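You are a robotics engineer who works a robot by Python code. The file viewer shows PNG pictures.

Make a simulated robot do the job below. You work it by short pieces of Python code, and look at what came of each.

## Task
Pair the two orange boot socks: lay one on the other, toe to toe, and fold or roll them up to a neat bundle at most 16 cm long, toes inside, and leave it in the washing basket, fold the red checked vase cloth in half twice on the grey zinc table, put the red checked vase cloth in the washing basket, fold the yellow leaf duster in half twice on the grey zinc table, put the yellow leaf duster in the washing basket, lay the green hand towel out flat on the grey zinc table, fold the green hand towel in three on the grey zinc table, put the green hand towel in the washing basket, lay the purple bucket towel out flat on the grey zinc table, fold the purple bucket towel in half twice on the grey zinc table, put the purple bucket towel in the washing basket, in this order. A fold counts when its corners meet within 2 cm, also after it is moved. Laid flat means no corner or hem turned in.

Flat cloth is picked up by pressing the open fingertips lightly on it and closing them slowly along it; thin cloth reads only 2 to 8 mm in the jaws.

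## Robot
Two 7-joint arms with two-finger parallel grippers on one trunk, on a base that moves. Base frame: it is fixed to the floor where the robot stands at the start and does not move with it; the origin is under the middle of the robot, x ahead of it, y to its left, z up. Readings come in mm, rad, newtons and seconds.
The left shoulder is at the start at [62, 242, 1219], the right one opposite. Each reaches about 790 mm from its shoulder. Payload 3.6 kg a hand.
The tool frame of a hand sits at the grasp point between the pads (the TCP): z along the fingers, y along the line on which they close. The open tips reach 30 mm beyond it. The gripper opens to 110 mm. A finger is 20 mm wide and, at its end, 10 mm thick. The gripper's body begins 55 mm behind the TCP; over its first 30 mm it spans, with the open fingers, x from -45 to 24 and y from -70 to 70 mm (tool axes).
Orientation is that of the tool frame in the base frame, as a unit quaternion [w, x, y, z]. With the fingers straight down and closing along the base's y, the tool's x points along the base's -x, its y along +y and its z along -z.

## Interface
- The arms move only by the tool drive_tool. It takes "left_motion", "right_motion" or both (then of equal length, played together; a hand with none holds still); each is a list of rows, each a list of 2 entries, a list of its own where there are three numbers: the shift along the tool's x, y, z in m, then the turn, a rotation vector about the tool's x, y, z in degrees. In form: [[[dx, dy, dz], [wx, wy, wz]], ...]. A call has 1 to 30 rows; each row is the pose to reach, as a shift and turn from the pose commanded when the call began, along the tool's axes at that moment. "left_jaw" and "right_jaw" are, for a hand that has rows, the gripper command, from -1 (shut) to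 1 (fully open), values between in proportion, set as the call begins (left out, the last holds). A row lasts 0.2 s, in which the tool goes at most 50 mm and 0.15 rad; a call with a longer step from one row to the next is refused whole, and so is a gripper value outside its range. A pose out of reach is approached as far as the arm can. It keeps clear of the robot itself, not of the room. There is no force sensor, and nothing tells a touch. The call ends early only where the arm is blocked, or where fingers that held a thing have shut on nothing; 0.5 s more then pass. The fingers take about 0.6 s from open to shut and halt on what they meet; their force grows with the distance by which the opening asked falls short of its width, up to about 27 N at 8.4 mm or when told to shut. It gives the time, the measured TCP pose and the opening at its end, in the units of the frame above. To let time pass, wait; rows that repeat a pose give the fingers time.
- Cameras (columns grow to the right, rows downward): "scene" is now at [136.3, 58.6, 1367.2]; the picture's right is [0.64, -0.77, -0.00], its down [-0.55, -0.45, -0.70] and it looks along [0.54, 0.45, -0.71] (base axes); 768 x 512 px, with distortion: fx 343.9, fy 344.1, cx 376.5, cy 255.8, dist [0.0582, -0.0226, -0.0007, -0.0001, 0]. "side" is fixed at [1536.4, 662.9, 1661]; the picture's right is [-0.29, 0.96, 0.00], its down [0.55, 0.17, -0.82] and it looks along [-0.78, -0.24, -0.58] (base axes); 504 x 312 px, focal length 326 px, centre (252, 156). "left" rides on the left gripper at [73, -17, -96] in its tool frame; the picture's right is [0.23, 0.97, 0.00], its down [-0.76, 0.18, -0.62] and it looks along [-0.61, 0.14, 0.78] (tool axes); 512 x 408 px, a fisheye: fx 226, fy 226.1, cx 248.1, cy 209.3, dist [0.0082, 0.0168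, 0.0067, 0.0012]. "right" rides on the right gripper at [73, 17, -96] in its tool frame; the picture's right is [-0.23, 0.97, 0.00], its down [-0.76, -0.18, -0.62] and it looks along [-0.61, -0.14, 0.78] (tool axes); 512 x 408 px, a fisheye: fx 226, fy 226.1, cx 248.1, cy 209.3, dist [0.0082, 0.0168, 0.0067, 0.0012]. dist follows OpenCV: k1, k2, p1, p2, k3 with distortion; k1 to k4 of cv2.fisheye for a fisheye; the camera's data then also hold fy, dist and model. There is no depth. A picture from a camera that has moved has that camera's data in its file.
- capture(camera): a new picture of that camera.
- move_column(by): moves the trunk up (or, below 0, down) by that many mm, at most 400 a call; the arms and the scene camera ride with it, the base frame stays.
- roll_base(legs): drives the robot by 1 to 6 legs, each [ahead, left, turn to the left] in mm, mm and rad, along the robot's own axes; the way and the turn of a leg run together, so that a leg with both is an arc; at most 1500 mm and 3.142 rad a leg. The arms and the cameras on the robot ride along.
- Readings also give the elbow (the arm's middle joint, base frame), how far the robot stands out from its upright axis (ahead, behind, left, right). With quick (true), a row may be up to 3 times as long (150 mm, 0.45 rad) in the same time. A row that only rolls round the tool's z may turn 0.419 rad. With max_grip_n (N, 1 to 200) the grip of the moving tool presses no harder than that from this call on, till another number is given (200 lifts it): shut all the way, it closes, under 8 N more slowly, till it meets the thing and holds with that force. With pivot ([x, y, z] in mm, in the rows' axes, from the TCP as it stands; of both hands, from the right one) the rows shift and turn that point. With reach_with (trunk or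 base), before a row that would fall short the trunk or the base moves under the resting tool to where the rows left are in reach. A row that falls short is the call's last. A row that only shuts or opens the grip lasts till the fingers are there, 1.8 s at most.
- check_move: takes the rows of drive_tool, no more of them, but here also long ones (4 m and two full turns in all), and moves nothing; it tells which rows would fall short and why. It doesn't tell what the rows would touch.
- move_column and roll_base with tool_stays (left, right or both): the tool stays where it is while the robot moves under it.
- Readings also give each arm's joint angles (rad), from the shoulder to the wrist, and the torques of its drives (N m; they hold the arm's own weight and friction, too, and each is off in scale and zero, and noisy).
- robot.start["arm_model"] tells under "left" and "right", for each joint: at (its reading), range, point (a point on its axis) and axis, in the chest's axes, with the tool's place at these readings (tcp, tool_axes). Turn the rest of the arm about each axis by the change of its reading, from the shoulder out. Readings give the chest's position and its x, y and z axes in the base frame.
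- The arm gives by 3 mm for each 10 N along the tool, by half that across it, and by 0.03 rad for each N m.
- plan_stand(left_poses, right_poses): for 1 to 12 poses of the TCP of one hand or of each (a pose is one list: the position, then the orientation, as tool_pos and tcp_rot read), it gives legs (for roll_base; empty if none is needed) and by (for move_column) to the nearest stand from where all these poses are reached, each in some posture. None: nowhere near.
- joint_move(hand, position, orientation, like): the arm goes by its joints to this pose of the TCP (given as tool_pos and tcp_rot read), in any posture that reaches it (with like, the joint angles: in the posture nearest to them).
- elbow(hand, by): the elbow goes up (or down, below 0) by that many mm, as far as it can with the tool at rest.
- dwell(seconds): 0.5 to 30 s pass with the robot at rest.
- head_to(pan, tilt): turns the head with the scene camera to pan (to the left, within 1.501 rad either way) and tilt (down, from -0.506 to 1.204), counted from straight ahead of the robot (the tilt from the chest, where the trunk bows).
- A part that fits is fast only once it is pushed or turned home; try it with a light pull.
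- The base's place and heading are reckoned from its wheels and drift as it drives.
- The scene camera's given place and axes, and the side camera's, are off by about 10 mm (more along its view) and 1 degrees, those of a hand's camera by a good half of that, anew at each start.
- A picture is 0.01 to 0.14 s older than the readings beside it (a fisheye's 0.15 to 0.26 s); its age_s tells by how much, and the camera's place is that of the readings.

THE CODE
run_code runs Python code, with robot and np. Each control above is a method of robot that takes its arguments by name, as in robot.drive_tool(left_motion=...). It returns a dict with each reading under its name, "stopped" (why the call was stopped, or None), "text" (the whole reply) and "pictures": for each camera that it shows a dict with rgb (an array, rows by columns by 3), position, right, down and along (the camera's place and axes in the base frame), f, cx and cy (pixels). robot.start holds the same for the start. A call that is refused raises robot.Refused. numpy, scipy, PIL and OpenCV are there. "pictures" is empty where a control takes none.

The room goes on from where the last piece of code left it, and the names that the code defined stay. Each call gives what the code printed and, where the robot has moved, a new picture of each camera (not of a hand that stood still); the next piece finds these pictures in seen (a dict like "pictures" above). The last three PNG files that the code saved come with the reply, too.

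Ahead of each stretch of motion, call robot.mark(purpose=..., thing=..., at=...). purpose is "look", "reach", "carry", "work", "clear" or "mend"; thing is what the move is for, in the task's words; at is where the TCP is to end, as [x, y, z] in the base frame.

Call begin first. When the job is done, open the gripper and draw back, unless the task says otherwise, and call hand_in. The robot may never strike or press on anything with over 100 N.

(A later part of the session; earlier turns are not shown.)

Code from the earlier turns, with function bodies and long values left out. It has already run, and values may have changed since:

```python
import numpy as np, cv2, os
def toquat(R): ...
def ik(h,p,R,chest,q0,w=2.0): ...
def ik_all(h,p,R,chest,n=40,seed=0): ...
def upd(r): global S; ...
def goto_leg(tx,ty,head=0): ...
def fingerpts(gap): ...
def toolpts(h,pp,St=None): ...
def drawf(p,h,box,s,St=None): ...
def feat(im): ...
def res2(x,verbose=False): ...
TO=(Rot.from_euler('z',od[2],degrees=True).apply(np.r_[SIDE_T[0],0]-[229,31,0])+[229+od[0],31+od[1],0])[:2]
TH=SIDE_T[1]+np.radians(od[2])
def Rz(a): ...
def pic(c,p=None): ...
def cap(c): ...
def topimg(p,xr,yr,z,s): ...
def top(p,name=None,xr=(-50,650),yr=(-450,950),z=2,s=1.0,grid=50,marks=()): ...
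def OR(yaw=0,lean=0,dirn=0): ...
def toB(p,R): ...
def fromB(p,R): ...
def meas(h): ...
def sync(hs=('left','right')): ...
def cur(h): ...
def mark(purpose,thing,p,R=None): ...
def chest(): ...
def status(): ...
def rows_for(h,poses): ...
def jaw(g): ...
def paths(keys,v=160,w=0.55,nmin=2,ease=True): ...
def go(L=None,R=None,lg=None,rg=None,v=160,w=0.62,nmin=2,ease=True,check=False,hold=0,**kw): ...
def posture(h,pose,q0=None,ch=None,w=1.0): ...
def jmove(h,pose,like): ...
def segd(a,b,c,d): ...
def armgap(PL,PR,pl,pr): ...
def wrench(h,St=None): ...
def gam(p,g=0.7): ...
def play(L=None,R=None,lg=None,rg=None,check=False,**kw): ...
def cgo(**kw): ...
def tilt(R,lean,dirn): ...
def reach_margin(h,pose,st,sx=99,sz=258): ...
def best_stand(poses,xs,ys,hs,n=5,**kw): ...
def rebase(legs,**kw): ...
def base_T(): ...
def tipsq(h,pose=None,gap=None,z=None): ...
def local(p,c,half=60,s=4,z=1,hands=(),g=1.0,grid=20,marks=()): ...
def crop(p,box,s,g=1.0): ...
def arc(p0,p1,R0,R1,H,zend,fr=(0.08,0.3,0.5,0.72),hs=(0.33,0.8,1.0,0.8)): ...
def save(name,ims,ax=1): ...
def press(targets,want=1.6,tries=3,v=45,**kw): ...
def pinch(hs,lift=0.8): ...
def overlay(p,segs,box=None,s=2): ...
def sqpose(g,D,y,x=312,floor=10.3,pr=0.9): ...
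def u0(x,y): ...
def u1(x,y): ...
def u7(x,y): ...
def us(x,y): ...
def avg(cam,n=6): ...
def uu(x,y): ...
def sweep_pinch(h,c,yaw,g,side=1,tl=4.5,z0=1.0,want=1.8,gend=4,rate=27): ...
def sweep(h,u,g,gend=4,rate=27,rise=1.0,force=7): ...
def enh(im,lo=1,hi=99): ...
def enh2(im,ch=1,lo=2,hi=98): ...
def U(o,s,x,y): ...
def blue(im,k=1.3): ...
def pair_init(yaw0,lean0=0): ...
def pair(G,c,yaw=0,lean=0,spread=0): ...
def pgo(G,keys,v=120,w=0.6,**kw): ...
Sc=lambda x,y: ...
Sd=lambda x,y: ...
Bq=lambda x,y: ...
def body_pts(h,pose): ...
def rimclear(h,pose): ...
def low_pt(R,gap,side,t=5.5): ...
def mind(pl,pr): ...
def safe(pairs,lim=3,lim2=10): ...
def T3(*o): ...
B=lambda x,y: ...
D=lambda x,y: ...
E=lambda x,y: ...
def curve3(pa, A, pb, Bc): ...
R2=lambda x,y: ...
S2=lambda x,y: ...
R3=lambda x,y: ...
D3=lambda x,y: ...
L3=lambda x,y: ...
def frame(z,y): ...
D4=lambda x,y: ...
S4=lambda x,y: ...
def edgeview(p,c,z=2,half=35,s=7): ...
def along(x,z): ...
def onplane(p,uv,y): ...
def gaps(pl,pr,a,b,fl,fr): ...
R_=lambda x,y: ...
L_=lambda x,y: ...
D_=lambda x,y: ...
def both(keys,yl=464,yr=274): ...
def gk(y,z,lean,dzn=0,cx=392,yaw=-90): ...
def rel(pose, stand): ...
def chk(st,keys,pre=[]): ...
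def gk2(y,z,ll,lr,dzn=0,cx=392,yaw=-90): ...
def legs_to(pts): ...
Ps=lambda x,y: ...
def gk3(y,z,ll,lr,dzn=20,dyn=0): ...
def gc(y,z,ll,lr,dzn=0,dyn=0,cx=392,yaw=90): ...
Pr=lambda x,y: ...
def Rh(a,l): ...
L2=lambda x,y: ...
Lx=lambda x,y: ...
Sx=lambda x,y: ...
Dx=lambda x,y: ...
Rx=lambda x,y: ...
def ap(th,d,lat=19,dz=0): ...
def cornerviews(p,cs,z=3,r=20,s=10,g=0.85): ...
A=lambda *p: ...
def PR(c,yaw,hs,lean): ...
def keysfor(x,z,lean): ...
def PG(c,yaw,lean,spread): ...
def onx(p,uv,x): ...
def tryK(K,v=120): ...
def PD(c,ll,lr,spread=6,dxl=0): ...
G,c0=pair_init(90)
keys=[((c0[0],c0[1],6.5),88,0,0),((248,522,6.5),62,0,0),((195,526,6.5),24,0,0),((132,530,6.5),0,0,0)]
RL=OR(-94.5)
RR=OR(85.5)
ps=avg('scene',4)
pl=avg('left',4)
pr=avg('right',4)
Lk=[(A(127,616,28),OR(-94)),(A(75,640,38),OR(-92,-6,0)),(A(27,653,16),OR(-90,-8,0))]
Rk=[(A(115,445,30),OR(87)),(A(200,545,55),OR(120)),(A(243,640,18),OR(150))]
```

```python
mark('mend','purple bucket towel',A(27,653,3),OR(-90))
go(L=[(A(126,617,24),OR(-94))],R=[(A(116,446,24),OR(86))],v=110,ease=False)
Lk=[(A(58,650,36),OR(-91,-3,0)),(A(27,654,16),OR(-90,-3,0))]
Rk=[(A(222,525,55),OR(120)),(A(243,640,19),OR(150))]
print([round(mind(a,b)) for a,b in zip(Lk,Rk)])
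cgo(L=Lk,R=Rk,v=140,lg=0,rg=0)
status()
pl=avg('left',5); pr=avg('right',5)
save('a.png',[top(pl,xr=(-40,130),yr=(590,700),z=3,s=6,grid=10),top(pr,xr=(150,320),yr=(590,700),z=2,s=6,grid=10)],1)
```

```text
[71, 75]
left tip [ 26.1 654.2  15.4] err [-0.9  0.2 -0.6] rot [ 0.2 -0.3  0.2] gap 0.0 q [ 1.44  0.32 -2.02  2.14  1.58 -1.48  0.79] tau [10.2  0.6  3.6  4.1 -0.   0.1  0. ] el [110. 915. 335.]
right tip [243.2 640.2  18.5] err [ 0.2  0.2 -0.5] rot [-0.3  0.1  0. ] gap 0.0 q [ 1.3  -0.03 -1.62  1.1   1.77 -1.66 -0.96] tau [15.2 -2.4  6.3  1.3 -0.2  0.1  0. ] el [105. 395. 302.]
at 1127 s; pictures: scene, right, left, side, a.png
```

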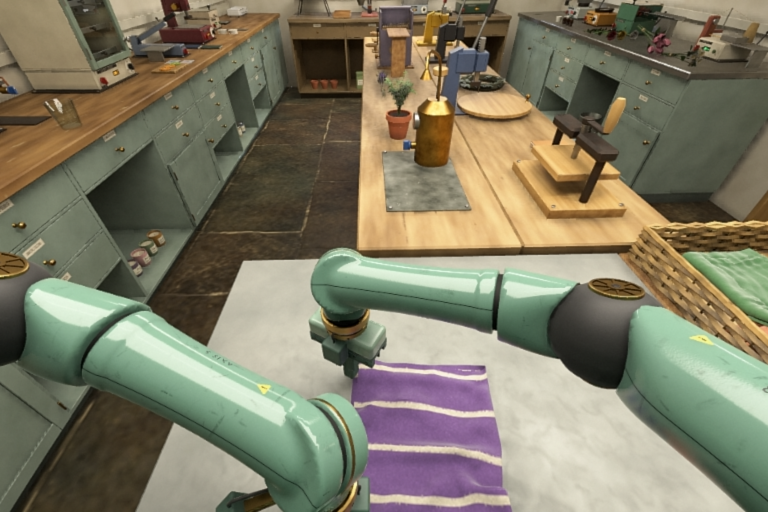

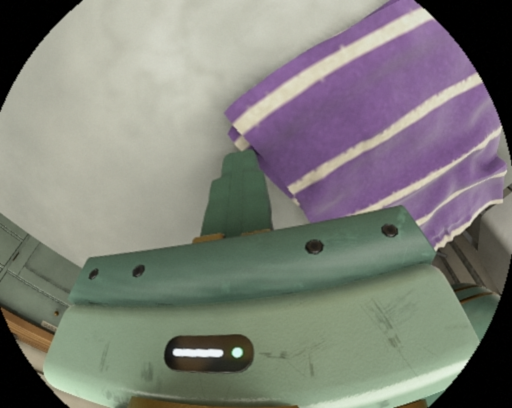

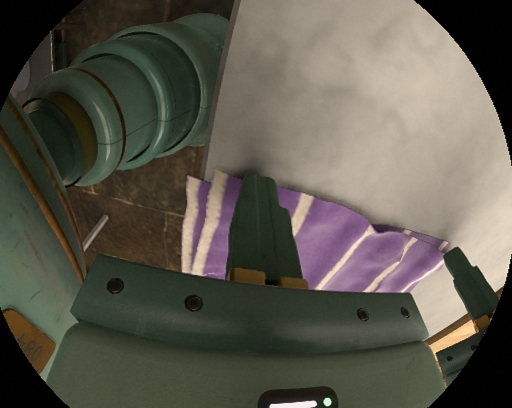

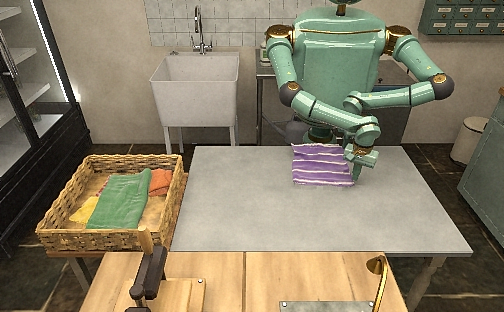

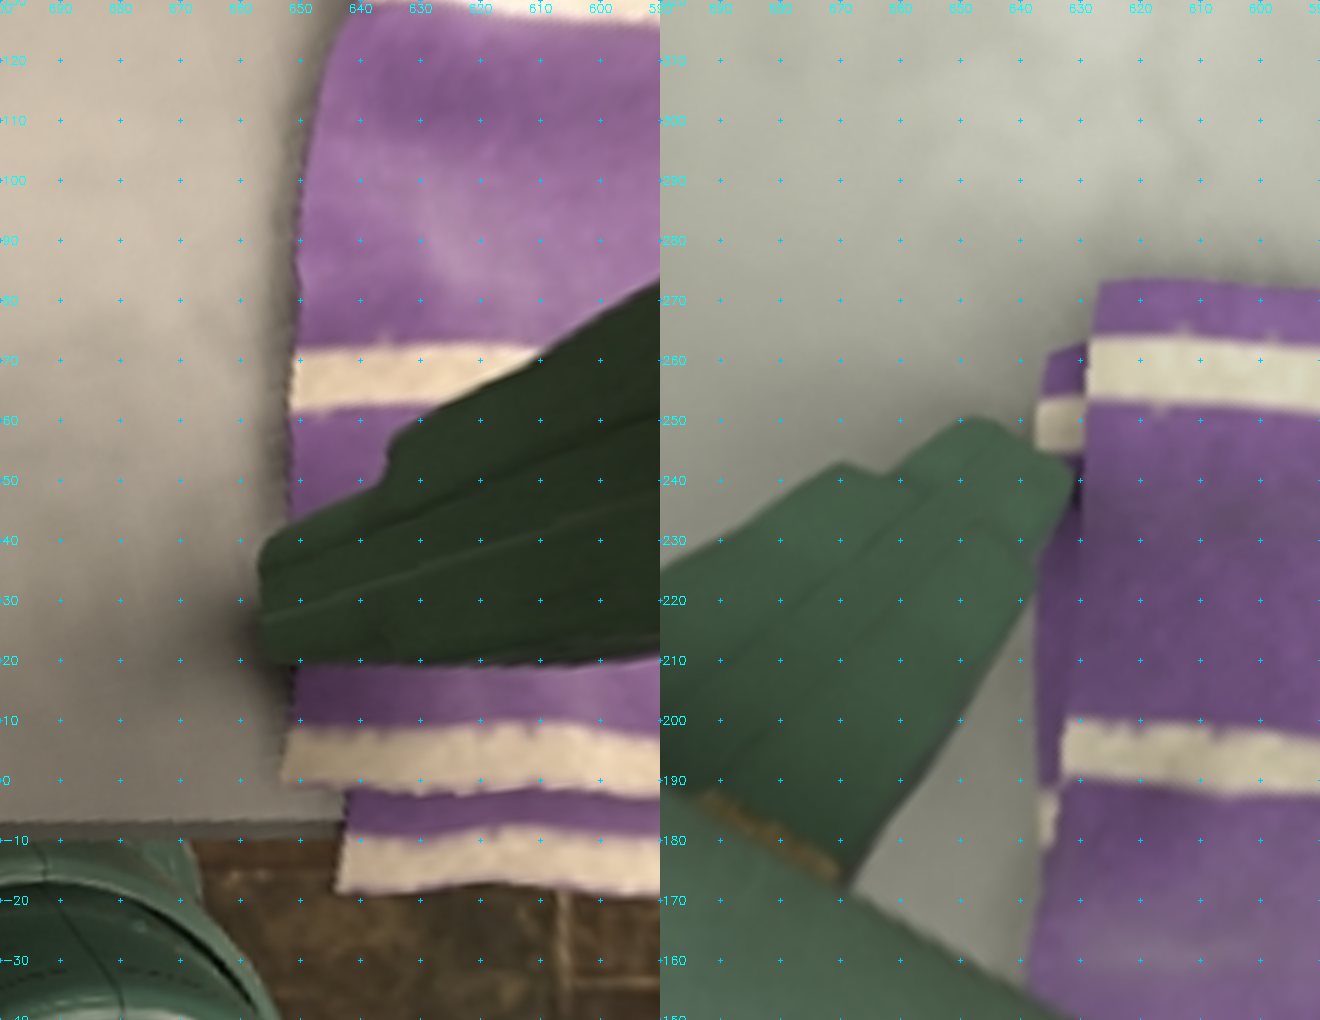

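```python
RLp=OR(-90); RRp=OR(178)
go(L=[(A(28,653,8),RLp)],R=[(A(240,640,8),RRp)],v=60,w=0.62)
press({'left':([28,652.5],0.8,RLp),'right':([240,639.5],0.5,RRp)},want=1.3,v=30)
pl0=avg('left',3); pr0=avg('right',3)
zl=cur('left')[0][2]
go(L=[(A(10,649,zl),RLp)],v=25)
status()
pl=avg('left',5); pr=avg('right',5)
save('a.png',[top(pl,xr=(-40,130),yr=(590,700),z=3,s=6,grid=10),top(pr,xr=(150,320),yr=(590,700),z=2,s=6,grid=10)],1)
```

```text
z {'left': 0.8, 'right': 0.5} give {'left': 1.2, 'right': 2.4}
left tip [ 11.2 649.4   1.9] err [1.2 0.4 1.1] rot [ 0.  -0.4  0.2] gap 0.0 q [ 1.4   0.28 -2.06  2.17  1.47 -1.52  0.92] tau [8.8 0.3 2.4 4.3 0.2 0.2 0.1] el [110. 903. 321.]
right tip [240.2 639.4   2.9] err [ 0.2 -0.1  2.4] rot [-0.3  0.1  0.1] gap 0.0 q [ 1.25 -0.03 -1.59  1.08  1.71 -1.66 -1.46] tau [12.9 -2.4  4.7  0.9 -0.3  0.2 -0. ] el [ 99. 396. 288.]
at 1130 s; pictures: scene, right, left, side, a.png
```

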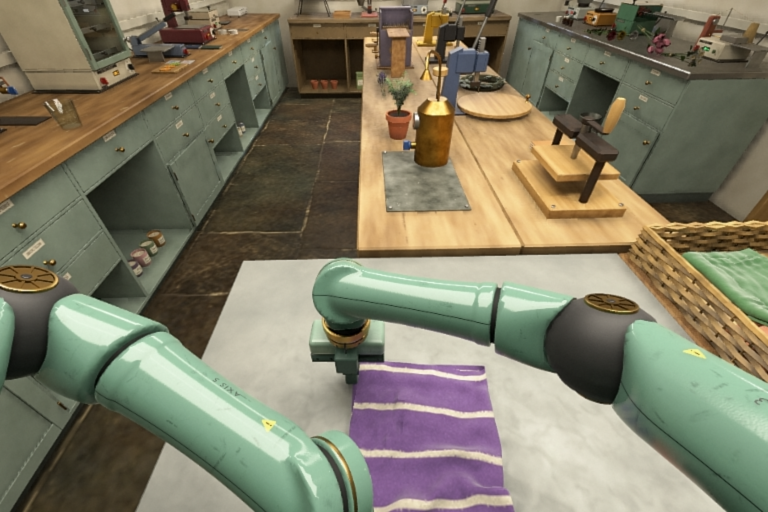

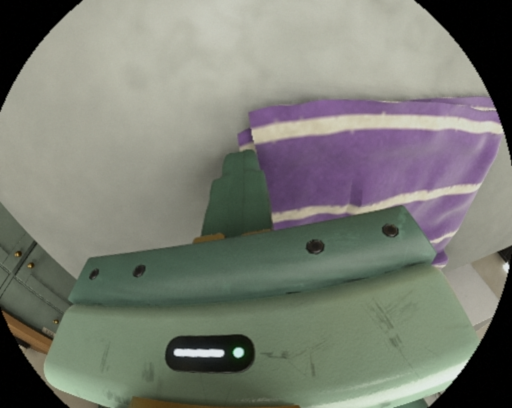

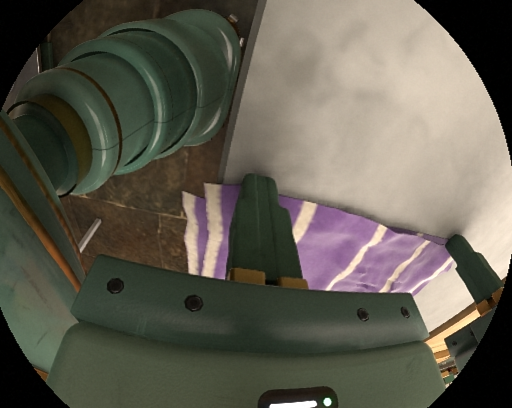

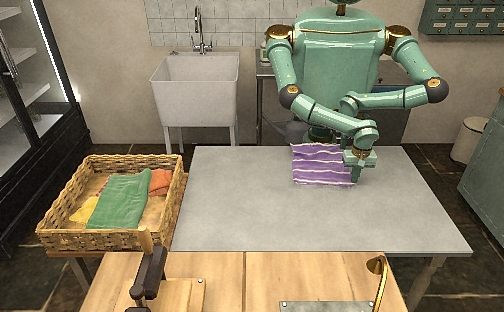

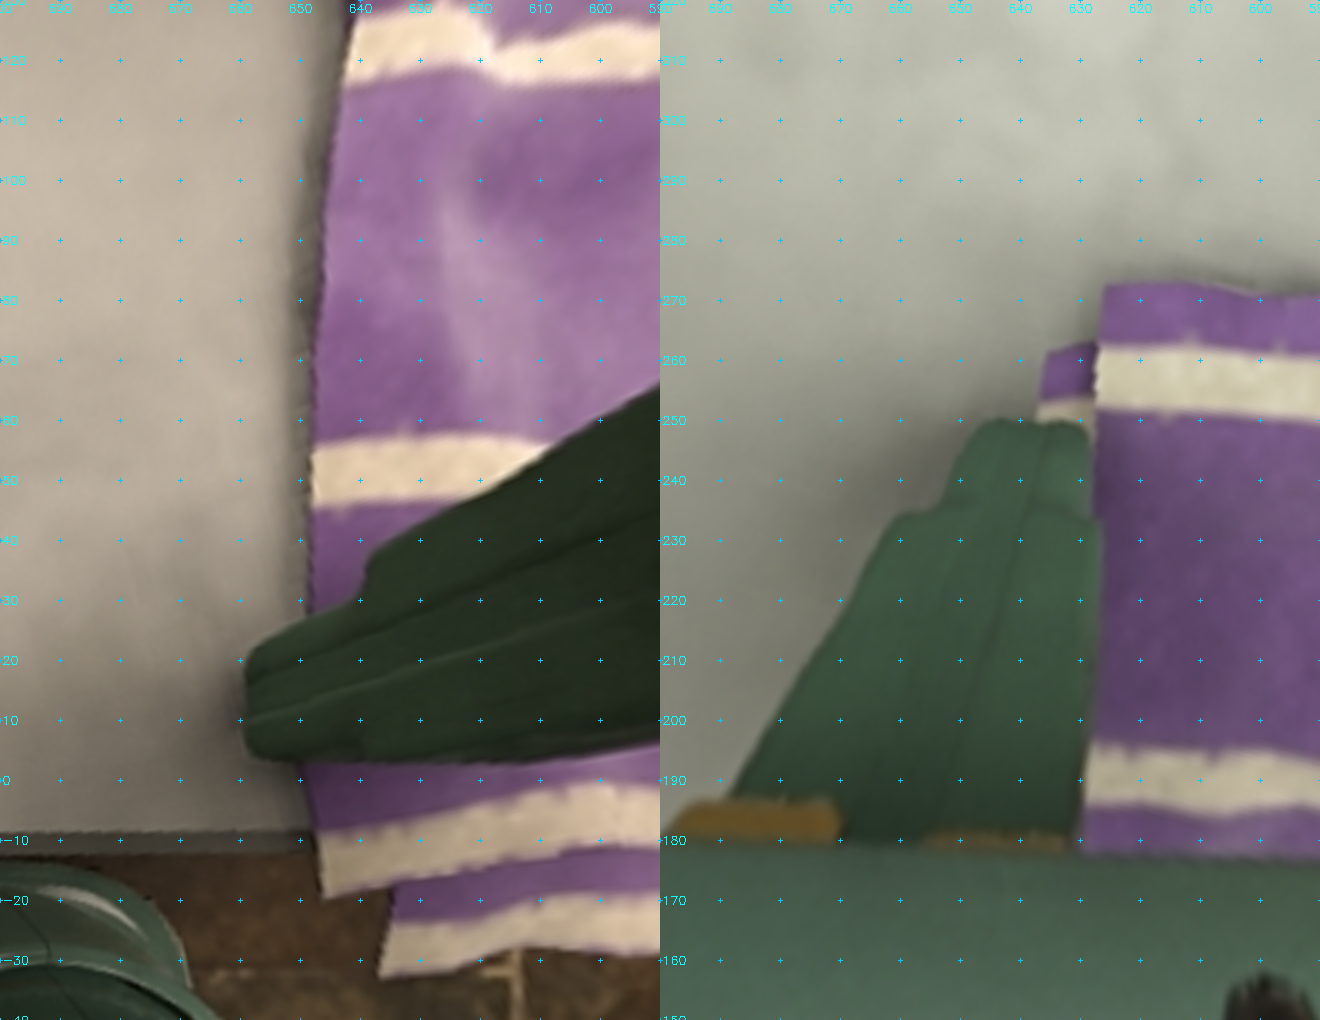

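```python
go(L=[(A(-3,648,zl),RLp)],v=22)
status()
pl=avg('left',5); pr=avg('right',5)
save('a.png',[top(pl,xr=(-60,110),yr=(590,700),z=0,s=6,grid=10),top(pr,xr=(150,320),yr=(590,700),z=2,s=6,grid=10)],1)
```

```text
left tip [ -1.  648.1   1.8] err [2.  0.1 1. ] rot [-0.  -0.6  0.2] gap 0.0 q [ 1.4   0.26 -2.08  2.19  1.45 -1.53  0.97] tau [ 8.6 -0.6  2.6  5.2  0.4  0.5  0.1] el [109. 897. 318.]
right tip [239.9 639.6   2.9] err [-0.1  0.1  2.4] rot [-0.3  0.1  0.1] gap 0.0 q [ 1.25 -0.03 -1.59  1.08  1.71 -1.66 -1.46] tau [13.  -2.   4.7  0.7 -0.5  0.1  0. ] el [ 99. 396. 288.]
at 1132 s; pictures: scene, left, side, a.png
```

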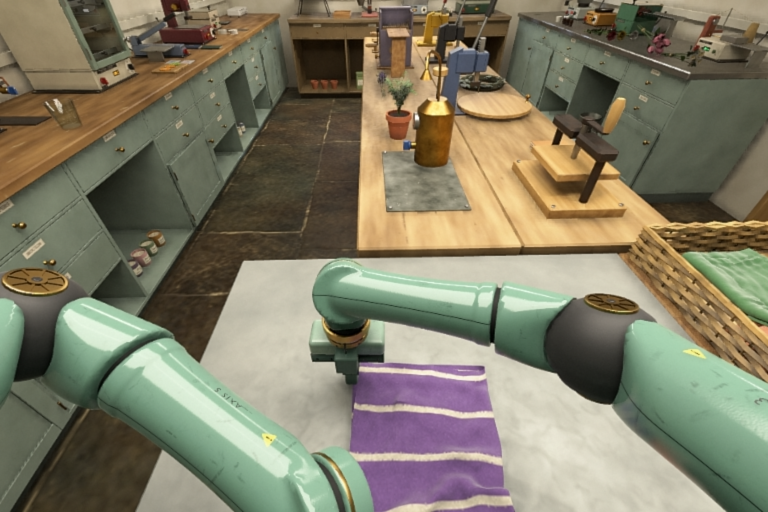

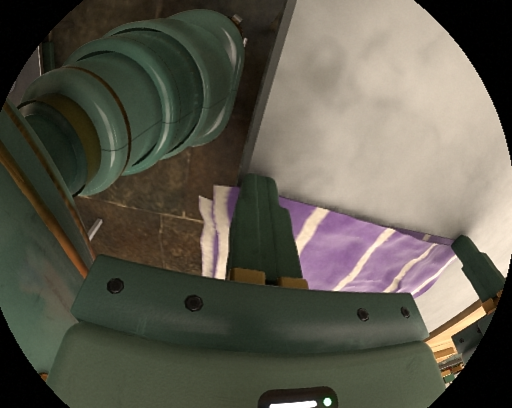

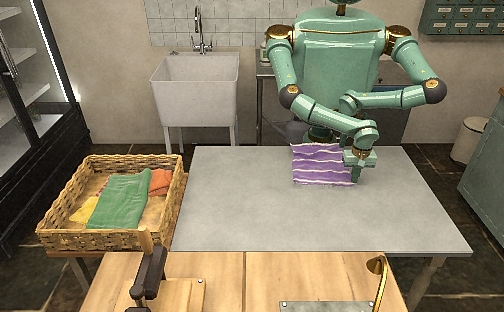

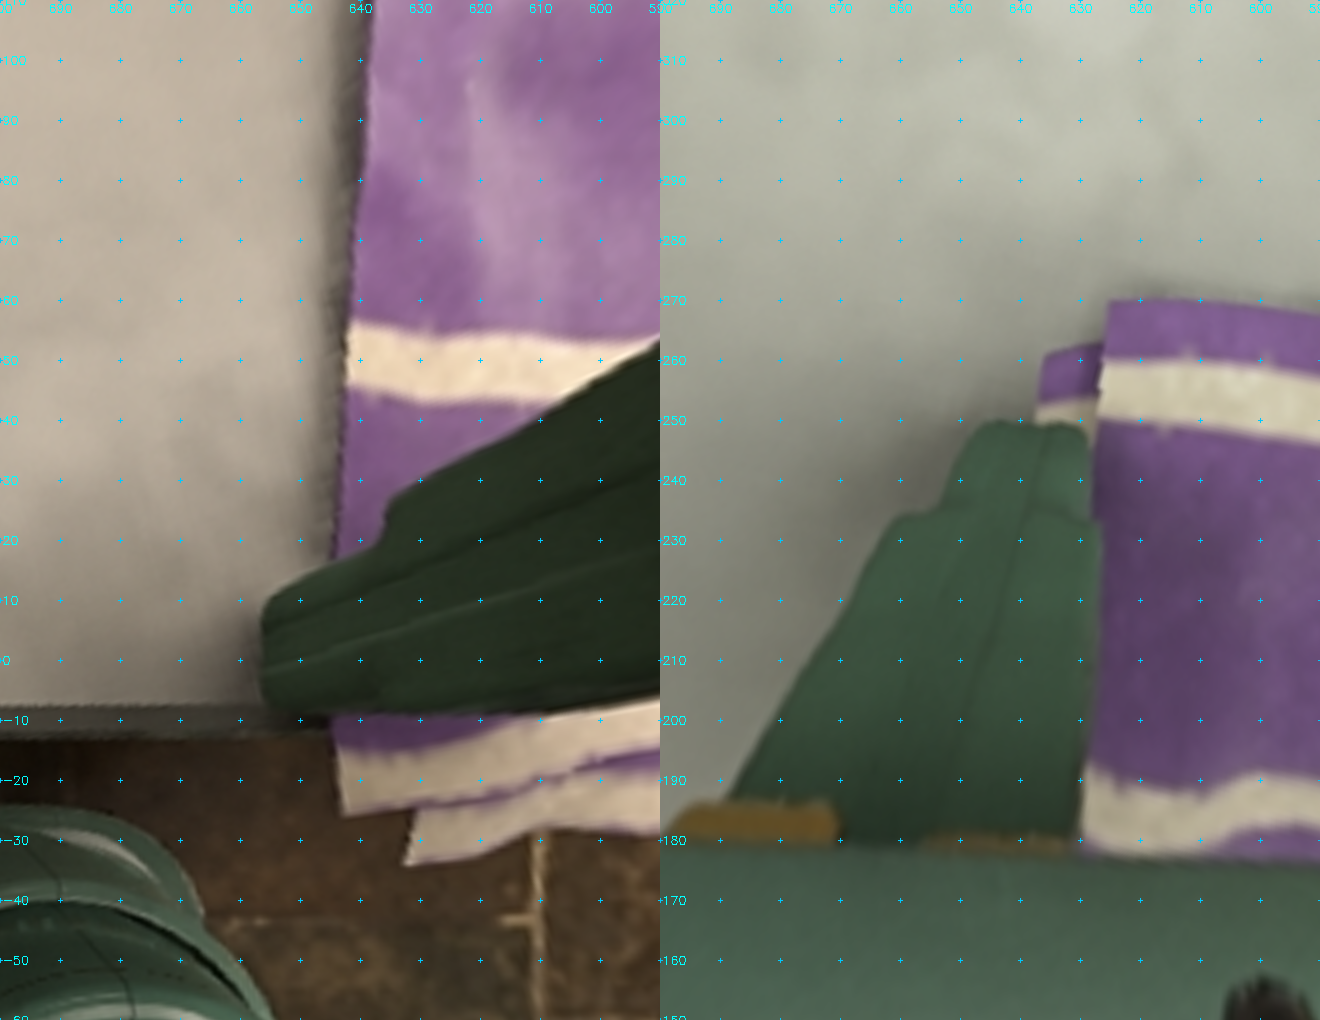

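```python
go(L=[(A(0,648,10),RLp),(A(28,646,10),RLp),(A(32,645.5,5),RLp)],v=70)
press({'left':([32,645.3],0.4,RLp)},want=1.5,v=30)
zl=cur('left')[0][2]
go(L=[(A(21.5,641,zl),RLp)],v=20)
status()
pl=avg('left',5); pr=avg('right',5)
save('a.png',[top(pl,xr=(-60,110),yr=(590,700),z=0,s=6,grid=10),top(pr,xr=(150,320),yr=(590,700),z=2,s=6,grid=10)],1)
```

```text
z {'left': 0.4} give {'left': 1.9}
left tip [ 22.4 640.7   2.2] err [ 0.9 -0.3  1.8] rot [-0.1 -0.1 -0.2] gap 0.0 q [ 1.41  0.26 -2.05  2.12  1.5  -1.5   0.86] tau [ 7.8 -0.8  2.4  5.2  0.5  0.7  0.1] el [111. 897. 324.]
right tip [239.4 639.8   3. ] err [-0.6  0.3  2.5] rot [-0.3  0.2  0.1] gap 0.0 q [ 1.25 -0.03 -1.59  1.08  1.72 -1.66 -1.46] tau [13.  -2.2  5.   0.3 -0.7  0.1 -0.1] el [ 99. 396. 288.]
at 1135 s; pictures: scene, left, side, a.png
```

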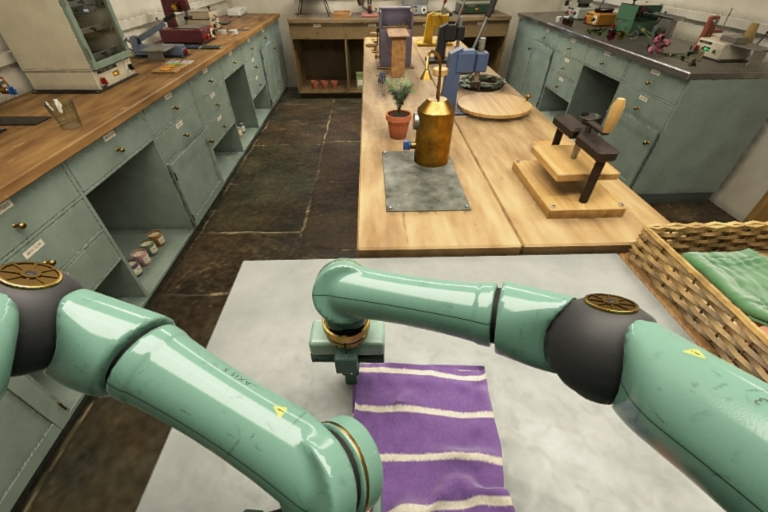

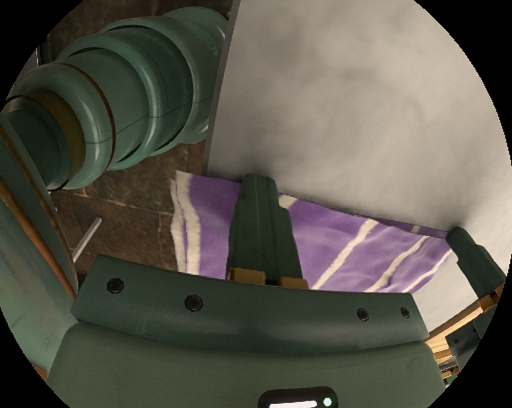

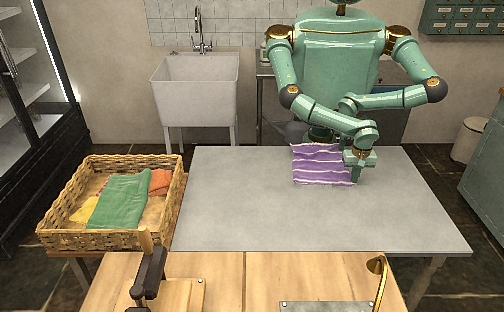

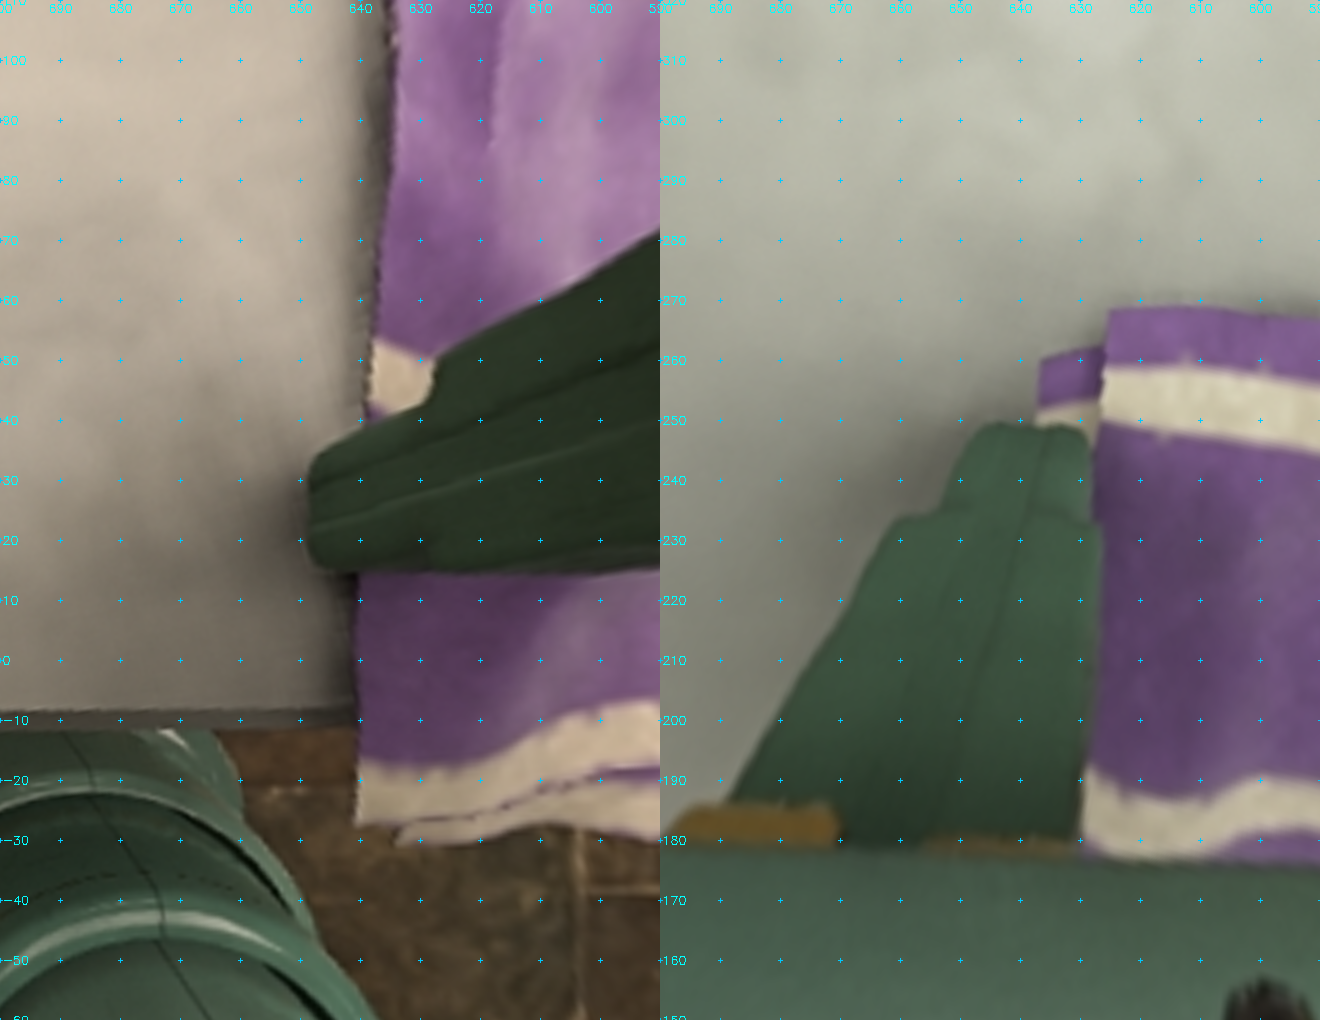

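```python
mark('clear','purple bucket towel',A(90,690,70),OR(-90))
Lk=[(A(23,643,25),OR(-90)),(A(75,670,65),OR(-90,4,0)),(A(125,680,70),OR(-90,8,0))]
Rk=[(A(240,642,28),OR(176)),(A(252,580,55),OR(135)),(A(258,512,55),OR(90))]
print([round(mind(a,b)) for a,b in zip(Lk,Rk)])
```

```text
[105, 71, 80]
at 1135 s; pictures: none, as the robot has not moved
```

```python
Lk=[(A(23,643,25),OR(-90)),(A(45,668,55),OR(-90)),(A(62,680,62),OR(-90))]
cgo(L=Lk,R=Rk,v=150,w=0.68)
mark('reach','purple bucket towel',A(45,447,55),OR(90))
rebase(legs_to([(-452,535,0)])); print(base_T()); status()
ps=avg('scene',4); pr=avg('right',4); pl=avg('left',3)
save('a.png',[top(ps,xr=(-60,300),yr=(380,690),z=3,s=3,grid=20),top(pr,xr=(-60,300),yr=(380,560),z=3,s=3,grid=20)],1)
```

```text
[-449.8  540.1    0.1]
left tip [-155.7  616.4   62.2] err [0. 0. 0.] rot [0. 0. 0.] gap 0.0 q [ 1.58  0.44 -1.98  2.21  1.69 -1.5   0.7 ] tau [10.6  0.2  3.7  2.6 -0.1  0.   0.1] el [-110.  886.  378.]
right tip [ 41.2 448.9  55.3] err [0. 0. 0.] rot [0. 0. 0.] gap 0.0 q [ 1.44  0.37 -1.69  1.44  1.88 -1.62  0.02] tau [15.3 -0.3  7.2  0.6 -0.2  0.1 -0. ] el [-109.  210.  342.]
at 1140 s; pictures: scene, right, left, side, a.png
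```

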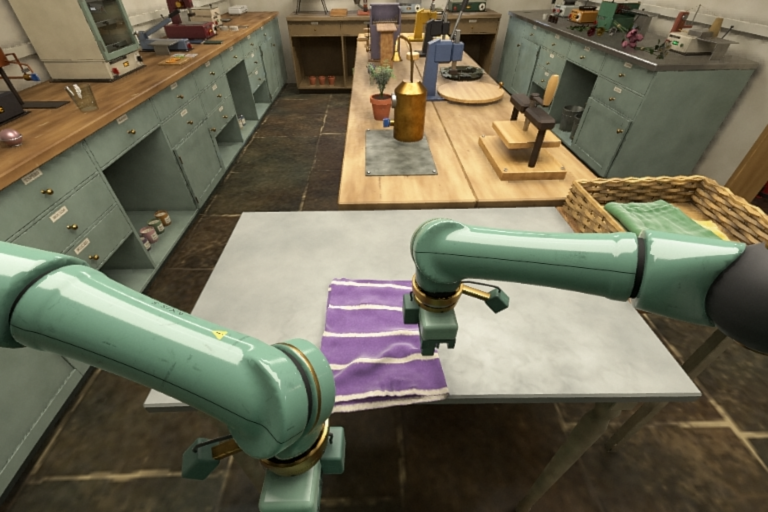

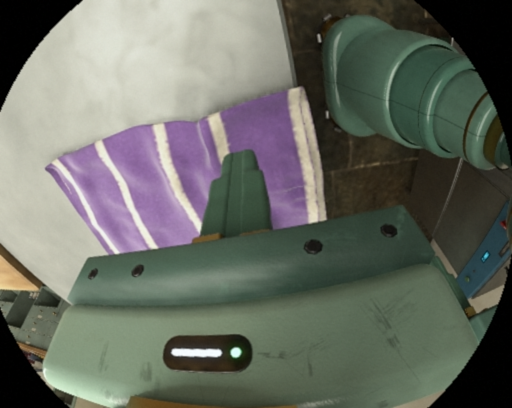

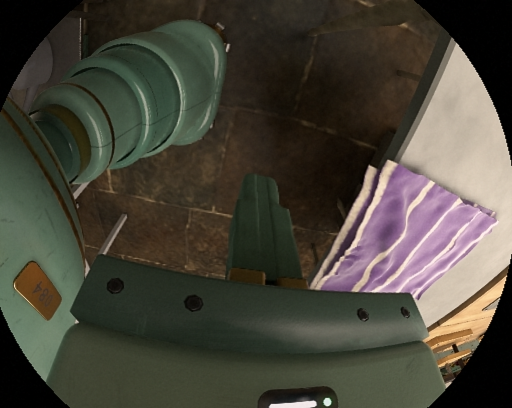

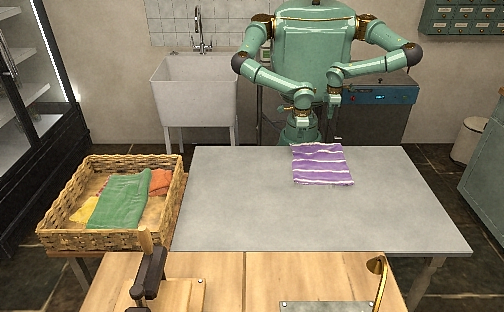

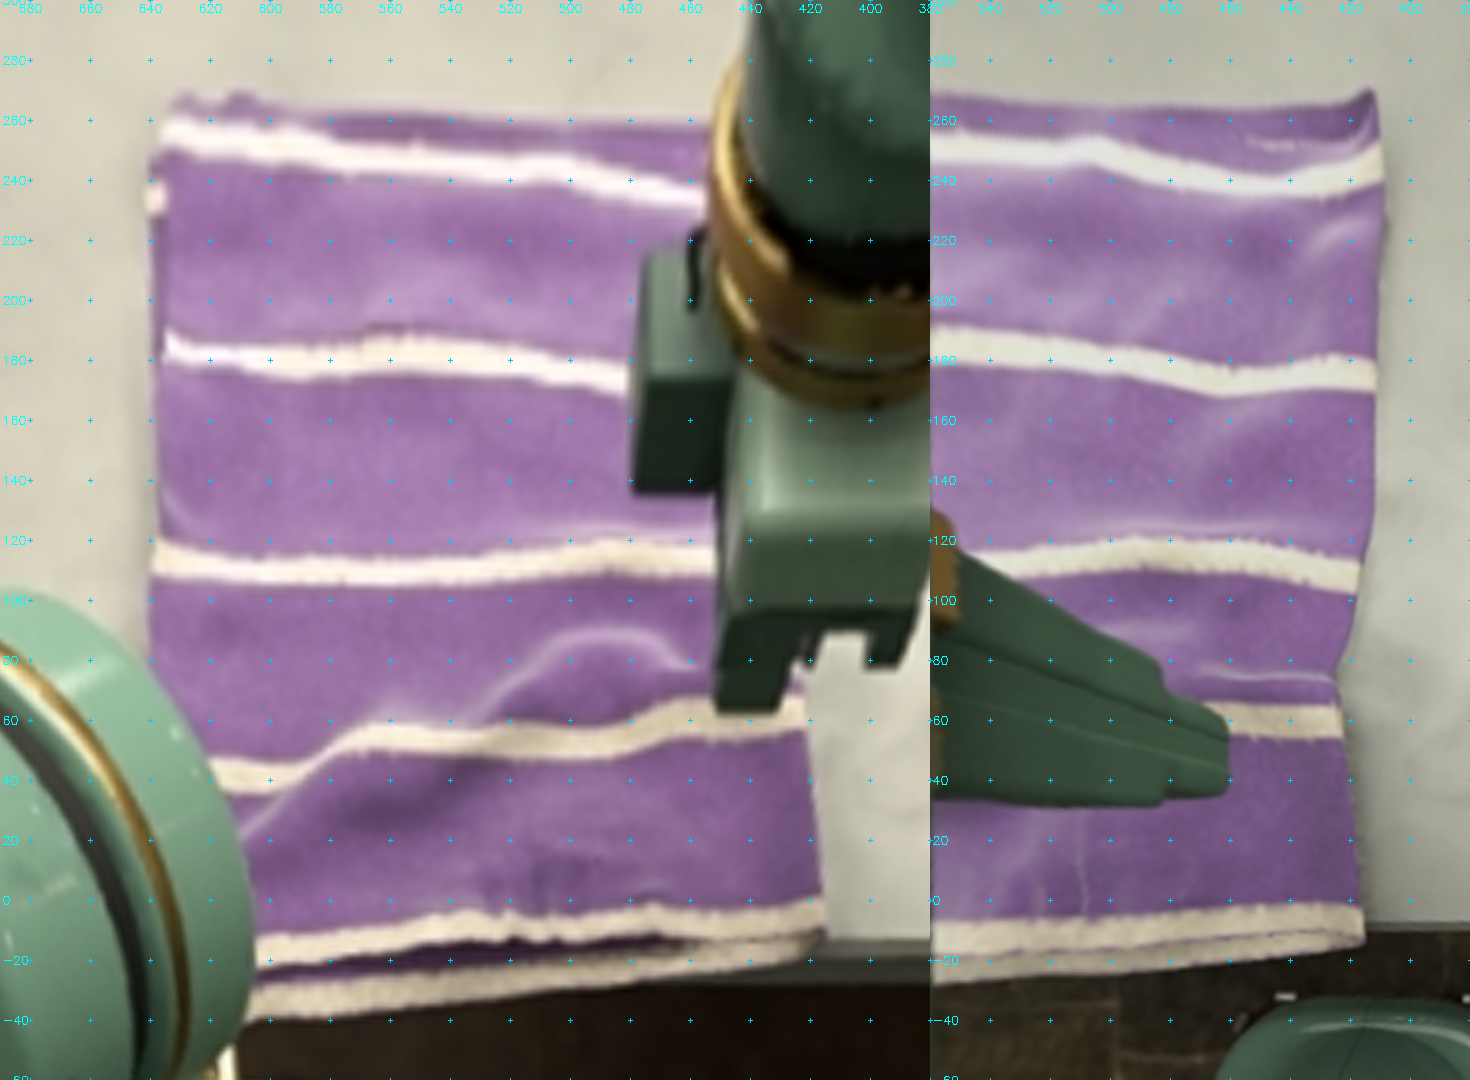

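```python
save('a.png',[top(pr,xr=(-50,50),yr=(330,430),z=0,s=6,grid=10),top(pl,xr=(-50,50),yr=(620,720),z=0,s=6,grid=10)],1)
save('b.png',[top(ps,xr=(-60,620),yr=(-400,960),z=0,s=1.2,grid=50)],1)
```

```text
at 1140 s; pictures: a.png, b.png
```

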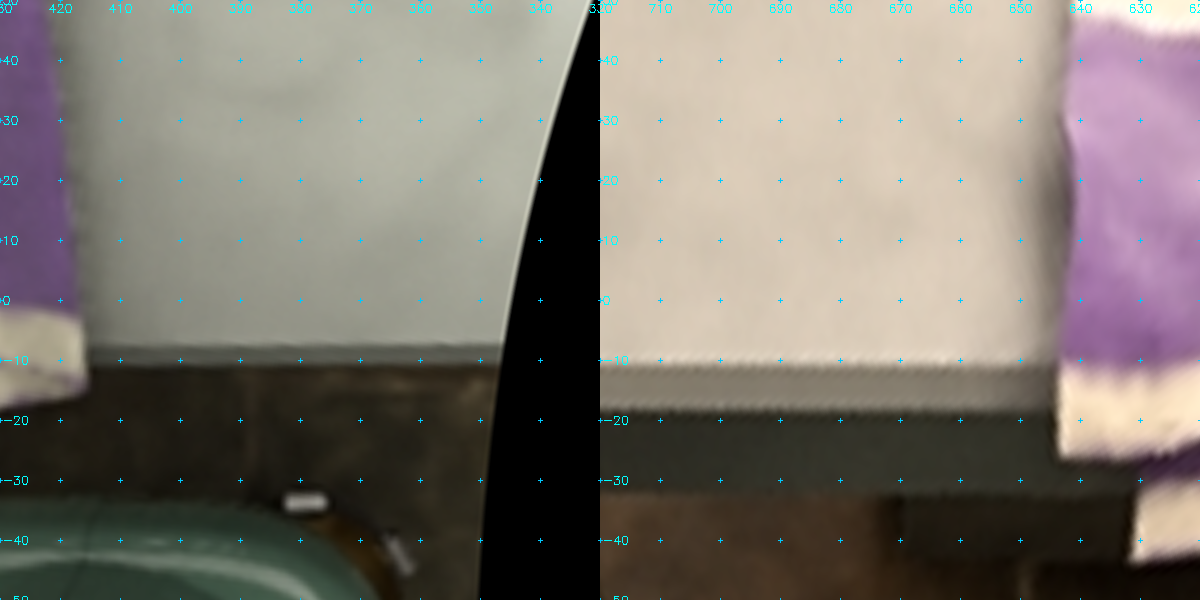

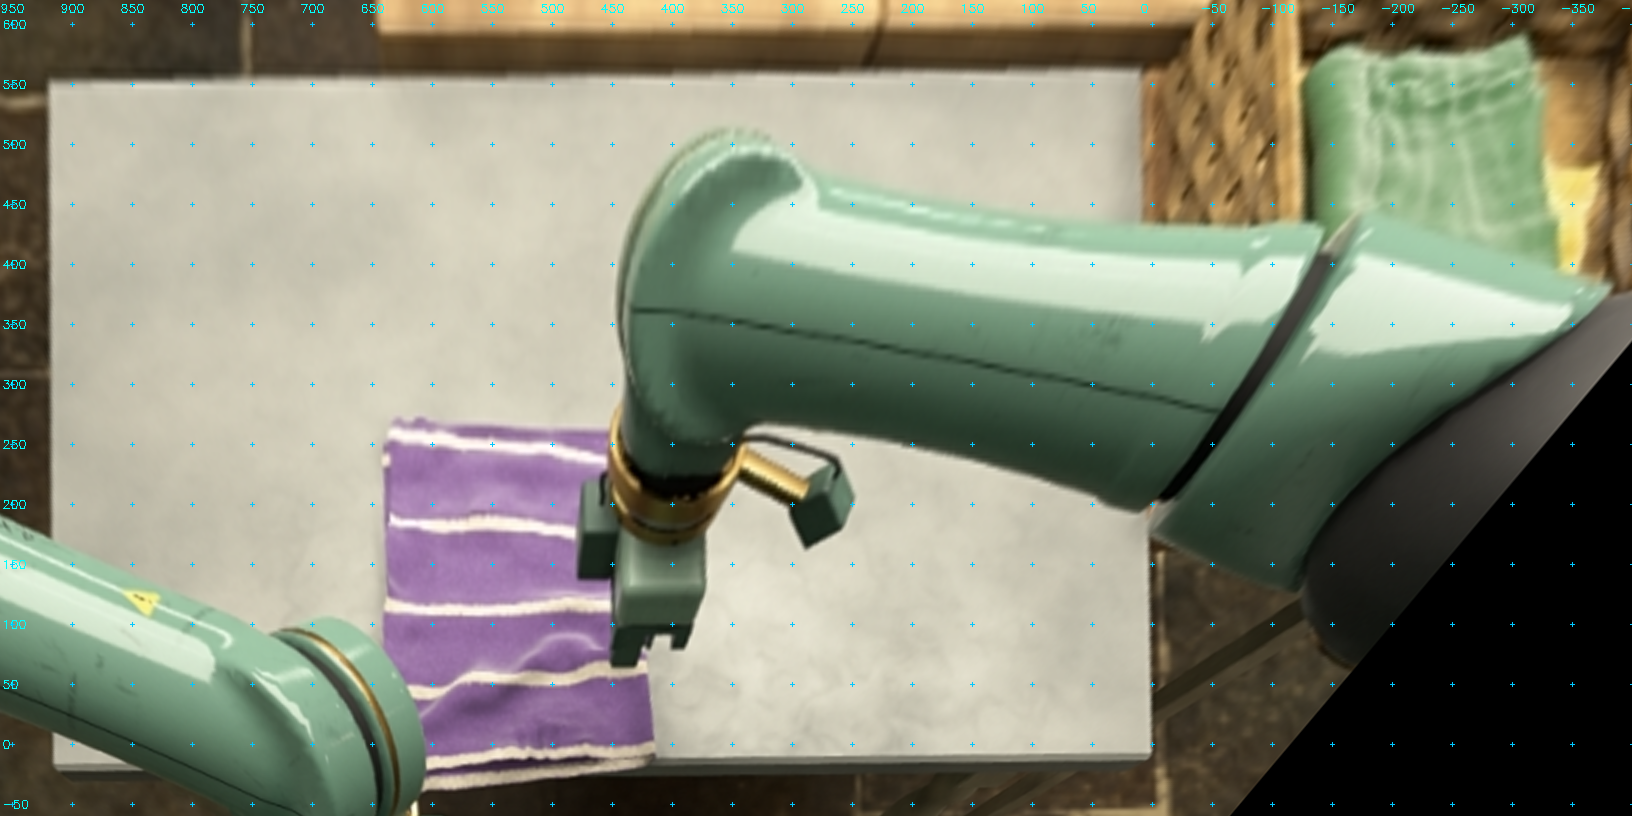

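```python
print(type(TO),TO,np.degrees(TH))
_d=Rz(TH)@[-3,3,0]; TO=np.array(TO,float).copy(); TO[0]+=_d[0]; TO[1]+=_d[1]; TH=TH+np.radians(0.53)
print(base_T(),cur('right')[0])
pr=avg('right',3)
im=top(pr,xr=(-50,130),yr=(380,500),z=3,s=5,grid=10)
save('a.png',[im],1)
```

```text
<class 'numpy.ndarray'> [457.41158181  61.15241063] 16.7662852445909
[-441.9  541.2   -0.5] [ 48.35145166 445.49420367  55.30012014]
at 1140 s; pictures: a.png
```

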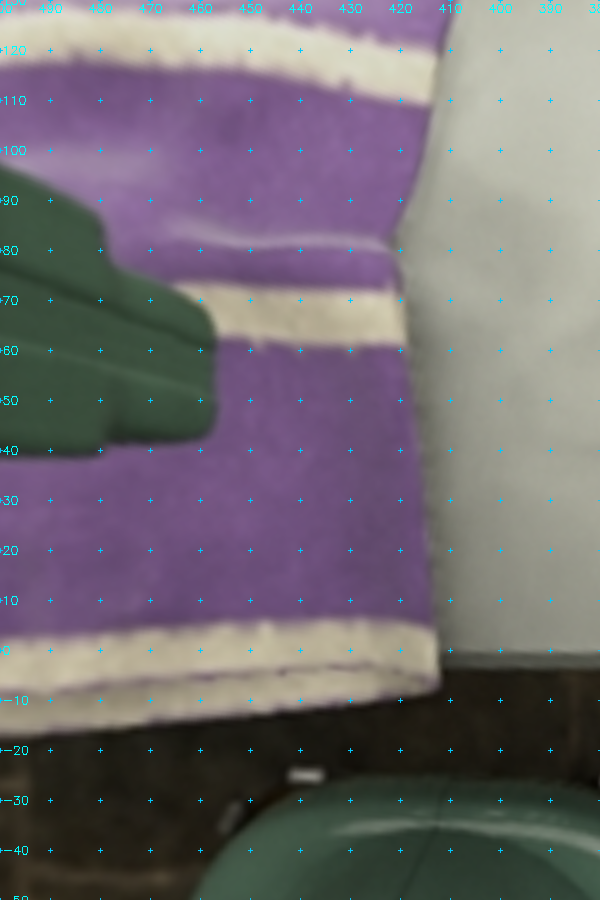

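```python
mark('reach','purple bucket towel',A(21,438,4),OR(90))
Lk=[(A(-120,612,55),OR(-90,25,0)),(A(-75,610,35),OR(-90,50,0))]
Rk=[(A(45,441,35),OR(90)),(A(43,438,16),OR(90))]
cgo(L=Lk,R=Rk,v=120,lg=80)
press({'right':([43,438],2.2,OR(90))},want=1.3,v=40)
zr=cur('right')[0][2]
go(R=[(A(21,437,zr),OR(90))],v=40)
status()
pr=avg('right',4); pl=avg('left',4); ps=avg('scene',4)
save('a.png',[top(pl,xr=(-60,130),yr=(560,680),z=0,s=4.5,grid=10),top(pr,xr=(-60,130),yr=(380,500),z=0,s=4.5,grid=10)],1)
```

```text
check (9 rows): left hand would fall short: row 7 (row 7: the arm would meet the robot's body; short by 6.0 mm and 0.052 rad; another posture of the arm reaches the last pose; with reach_with the robot looks for a place from which the rows are in reach)
Traceback (most recent call last):
  File "code478", line 4, in <module>
    cgo(L=Lk,R=Rk,v=120,lg=80)
    ~~~^^^^^^^^^^^^^^^^^^^^^^^
  File "code28", line 29, in cgo
    if 'every row' not in t: raise RuntimeError('would fall short')
                             ^^^^^^^^^^^^^^^^^^^^^^^^^^^^^^^^^^^^^^
RuntimeError: would fall short
at 1140 s; pictures: scene, side
```

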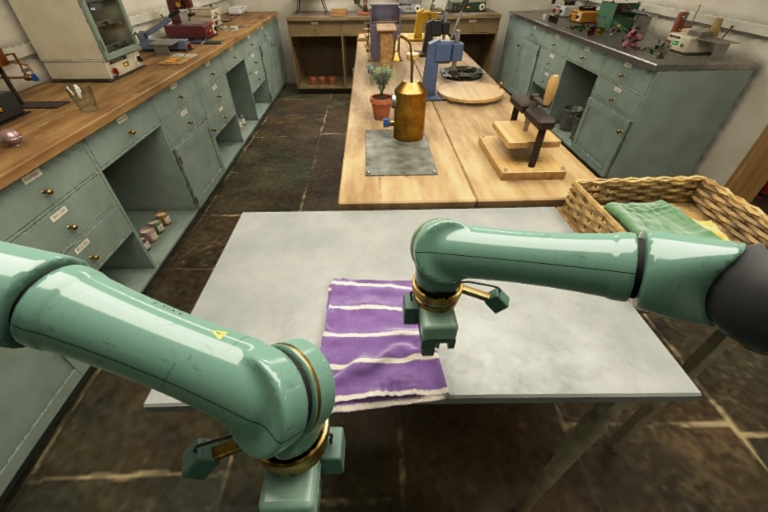

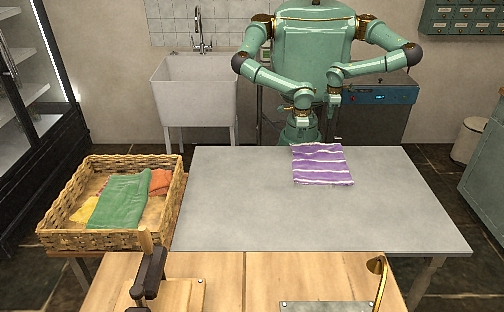

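```python
Lk=[(A(-110,612,52),OR(-90,16,0)),(A(-62,610,30),OR(-90,38,0))]
cgo(L=Lk,R=Rk,v=120,lg=80)
press({'right':([43,438],2.2,OR(90))},want=1.3,v=40)
zr=cur('right')[0][2]
go(R=[(A(21,437,zr),OR(90))],v=40)
status()
pr=avg('right',4); pl=avg('left',4); ps=avg('scene',4)
save('a.png',[top(pl,xr=(-60,130),yr=(560,680),z=0,s=4.5,grid=10),top(pr,xr=(-60,130),yr=(380,500),z=0,s=4.5,grid=10)],1)
```

```text
z {'right': 2.2} give {'right': 1.3}
left tip [-61.5 610.2  30.2] err [0.5 0.2 0.2] rot [ 0.2  0.3 -0.1] gap 80.1 q [ 1.46  0.31 -2.18  2.18  1.   -1.84  1.2 ] tau [10.7  0.4  3.6  4.  -0.4 -0.5  0.1] el [-97. 849. 334.]
right tip [ 20.8 436.    3.1] err [-0.2 -1.   0.9] rot [-0.  -0.   0.1] gap 0.0 q [ 1.34  0.4  -1.72  1.51  1.73 -1.53  0.03] tau [13.6 -0.6  6.6  1.3 -0.  -0.   0. ] el [-117.  196.  312.]
at 1144 s; pictures: scene, right, left, side, a.png
```

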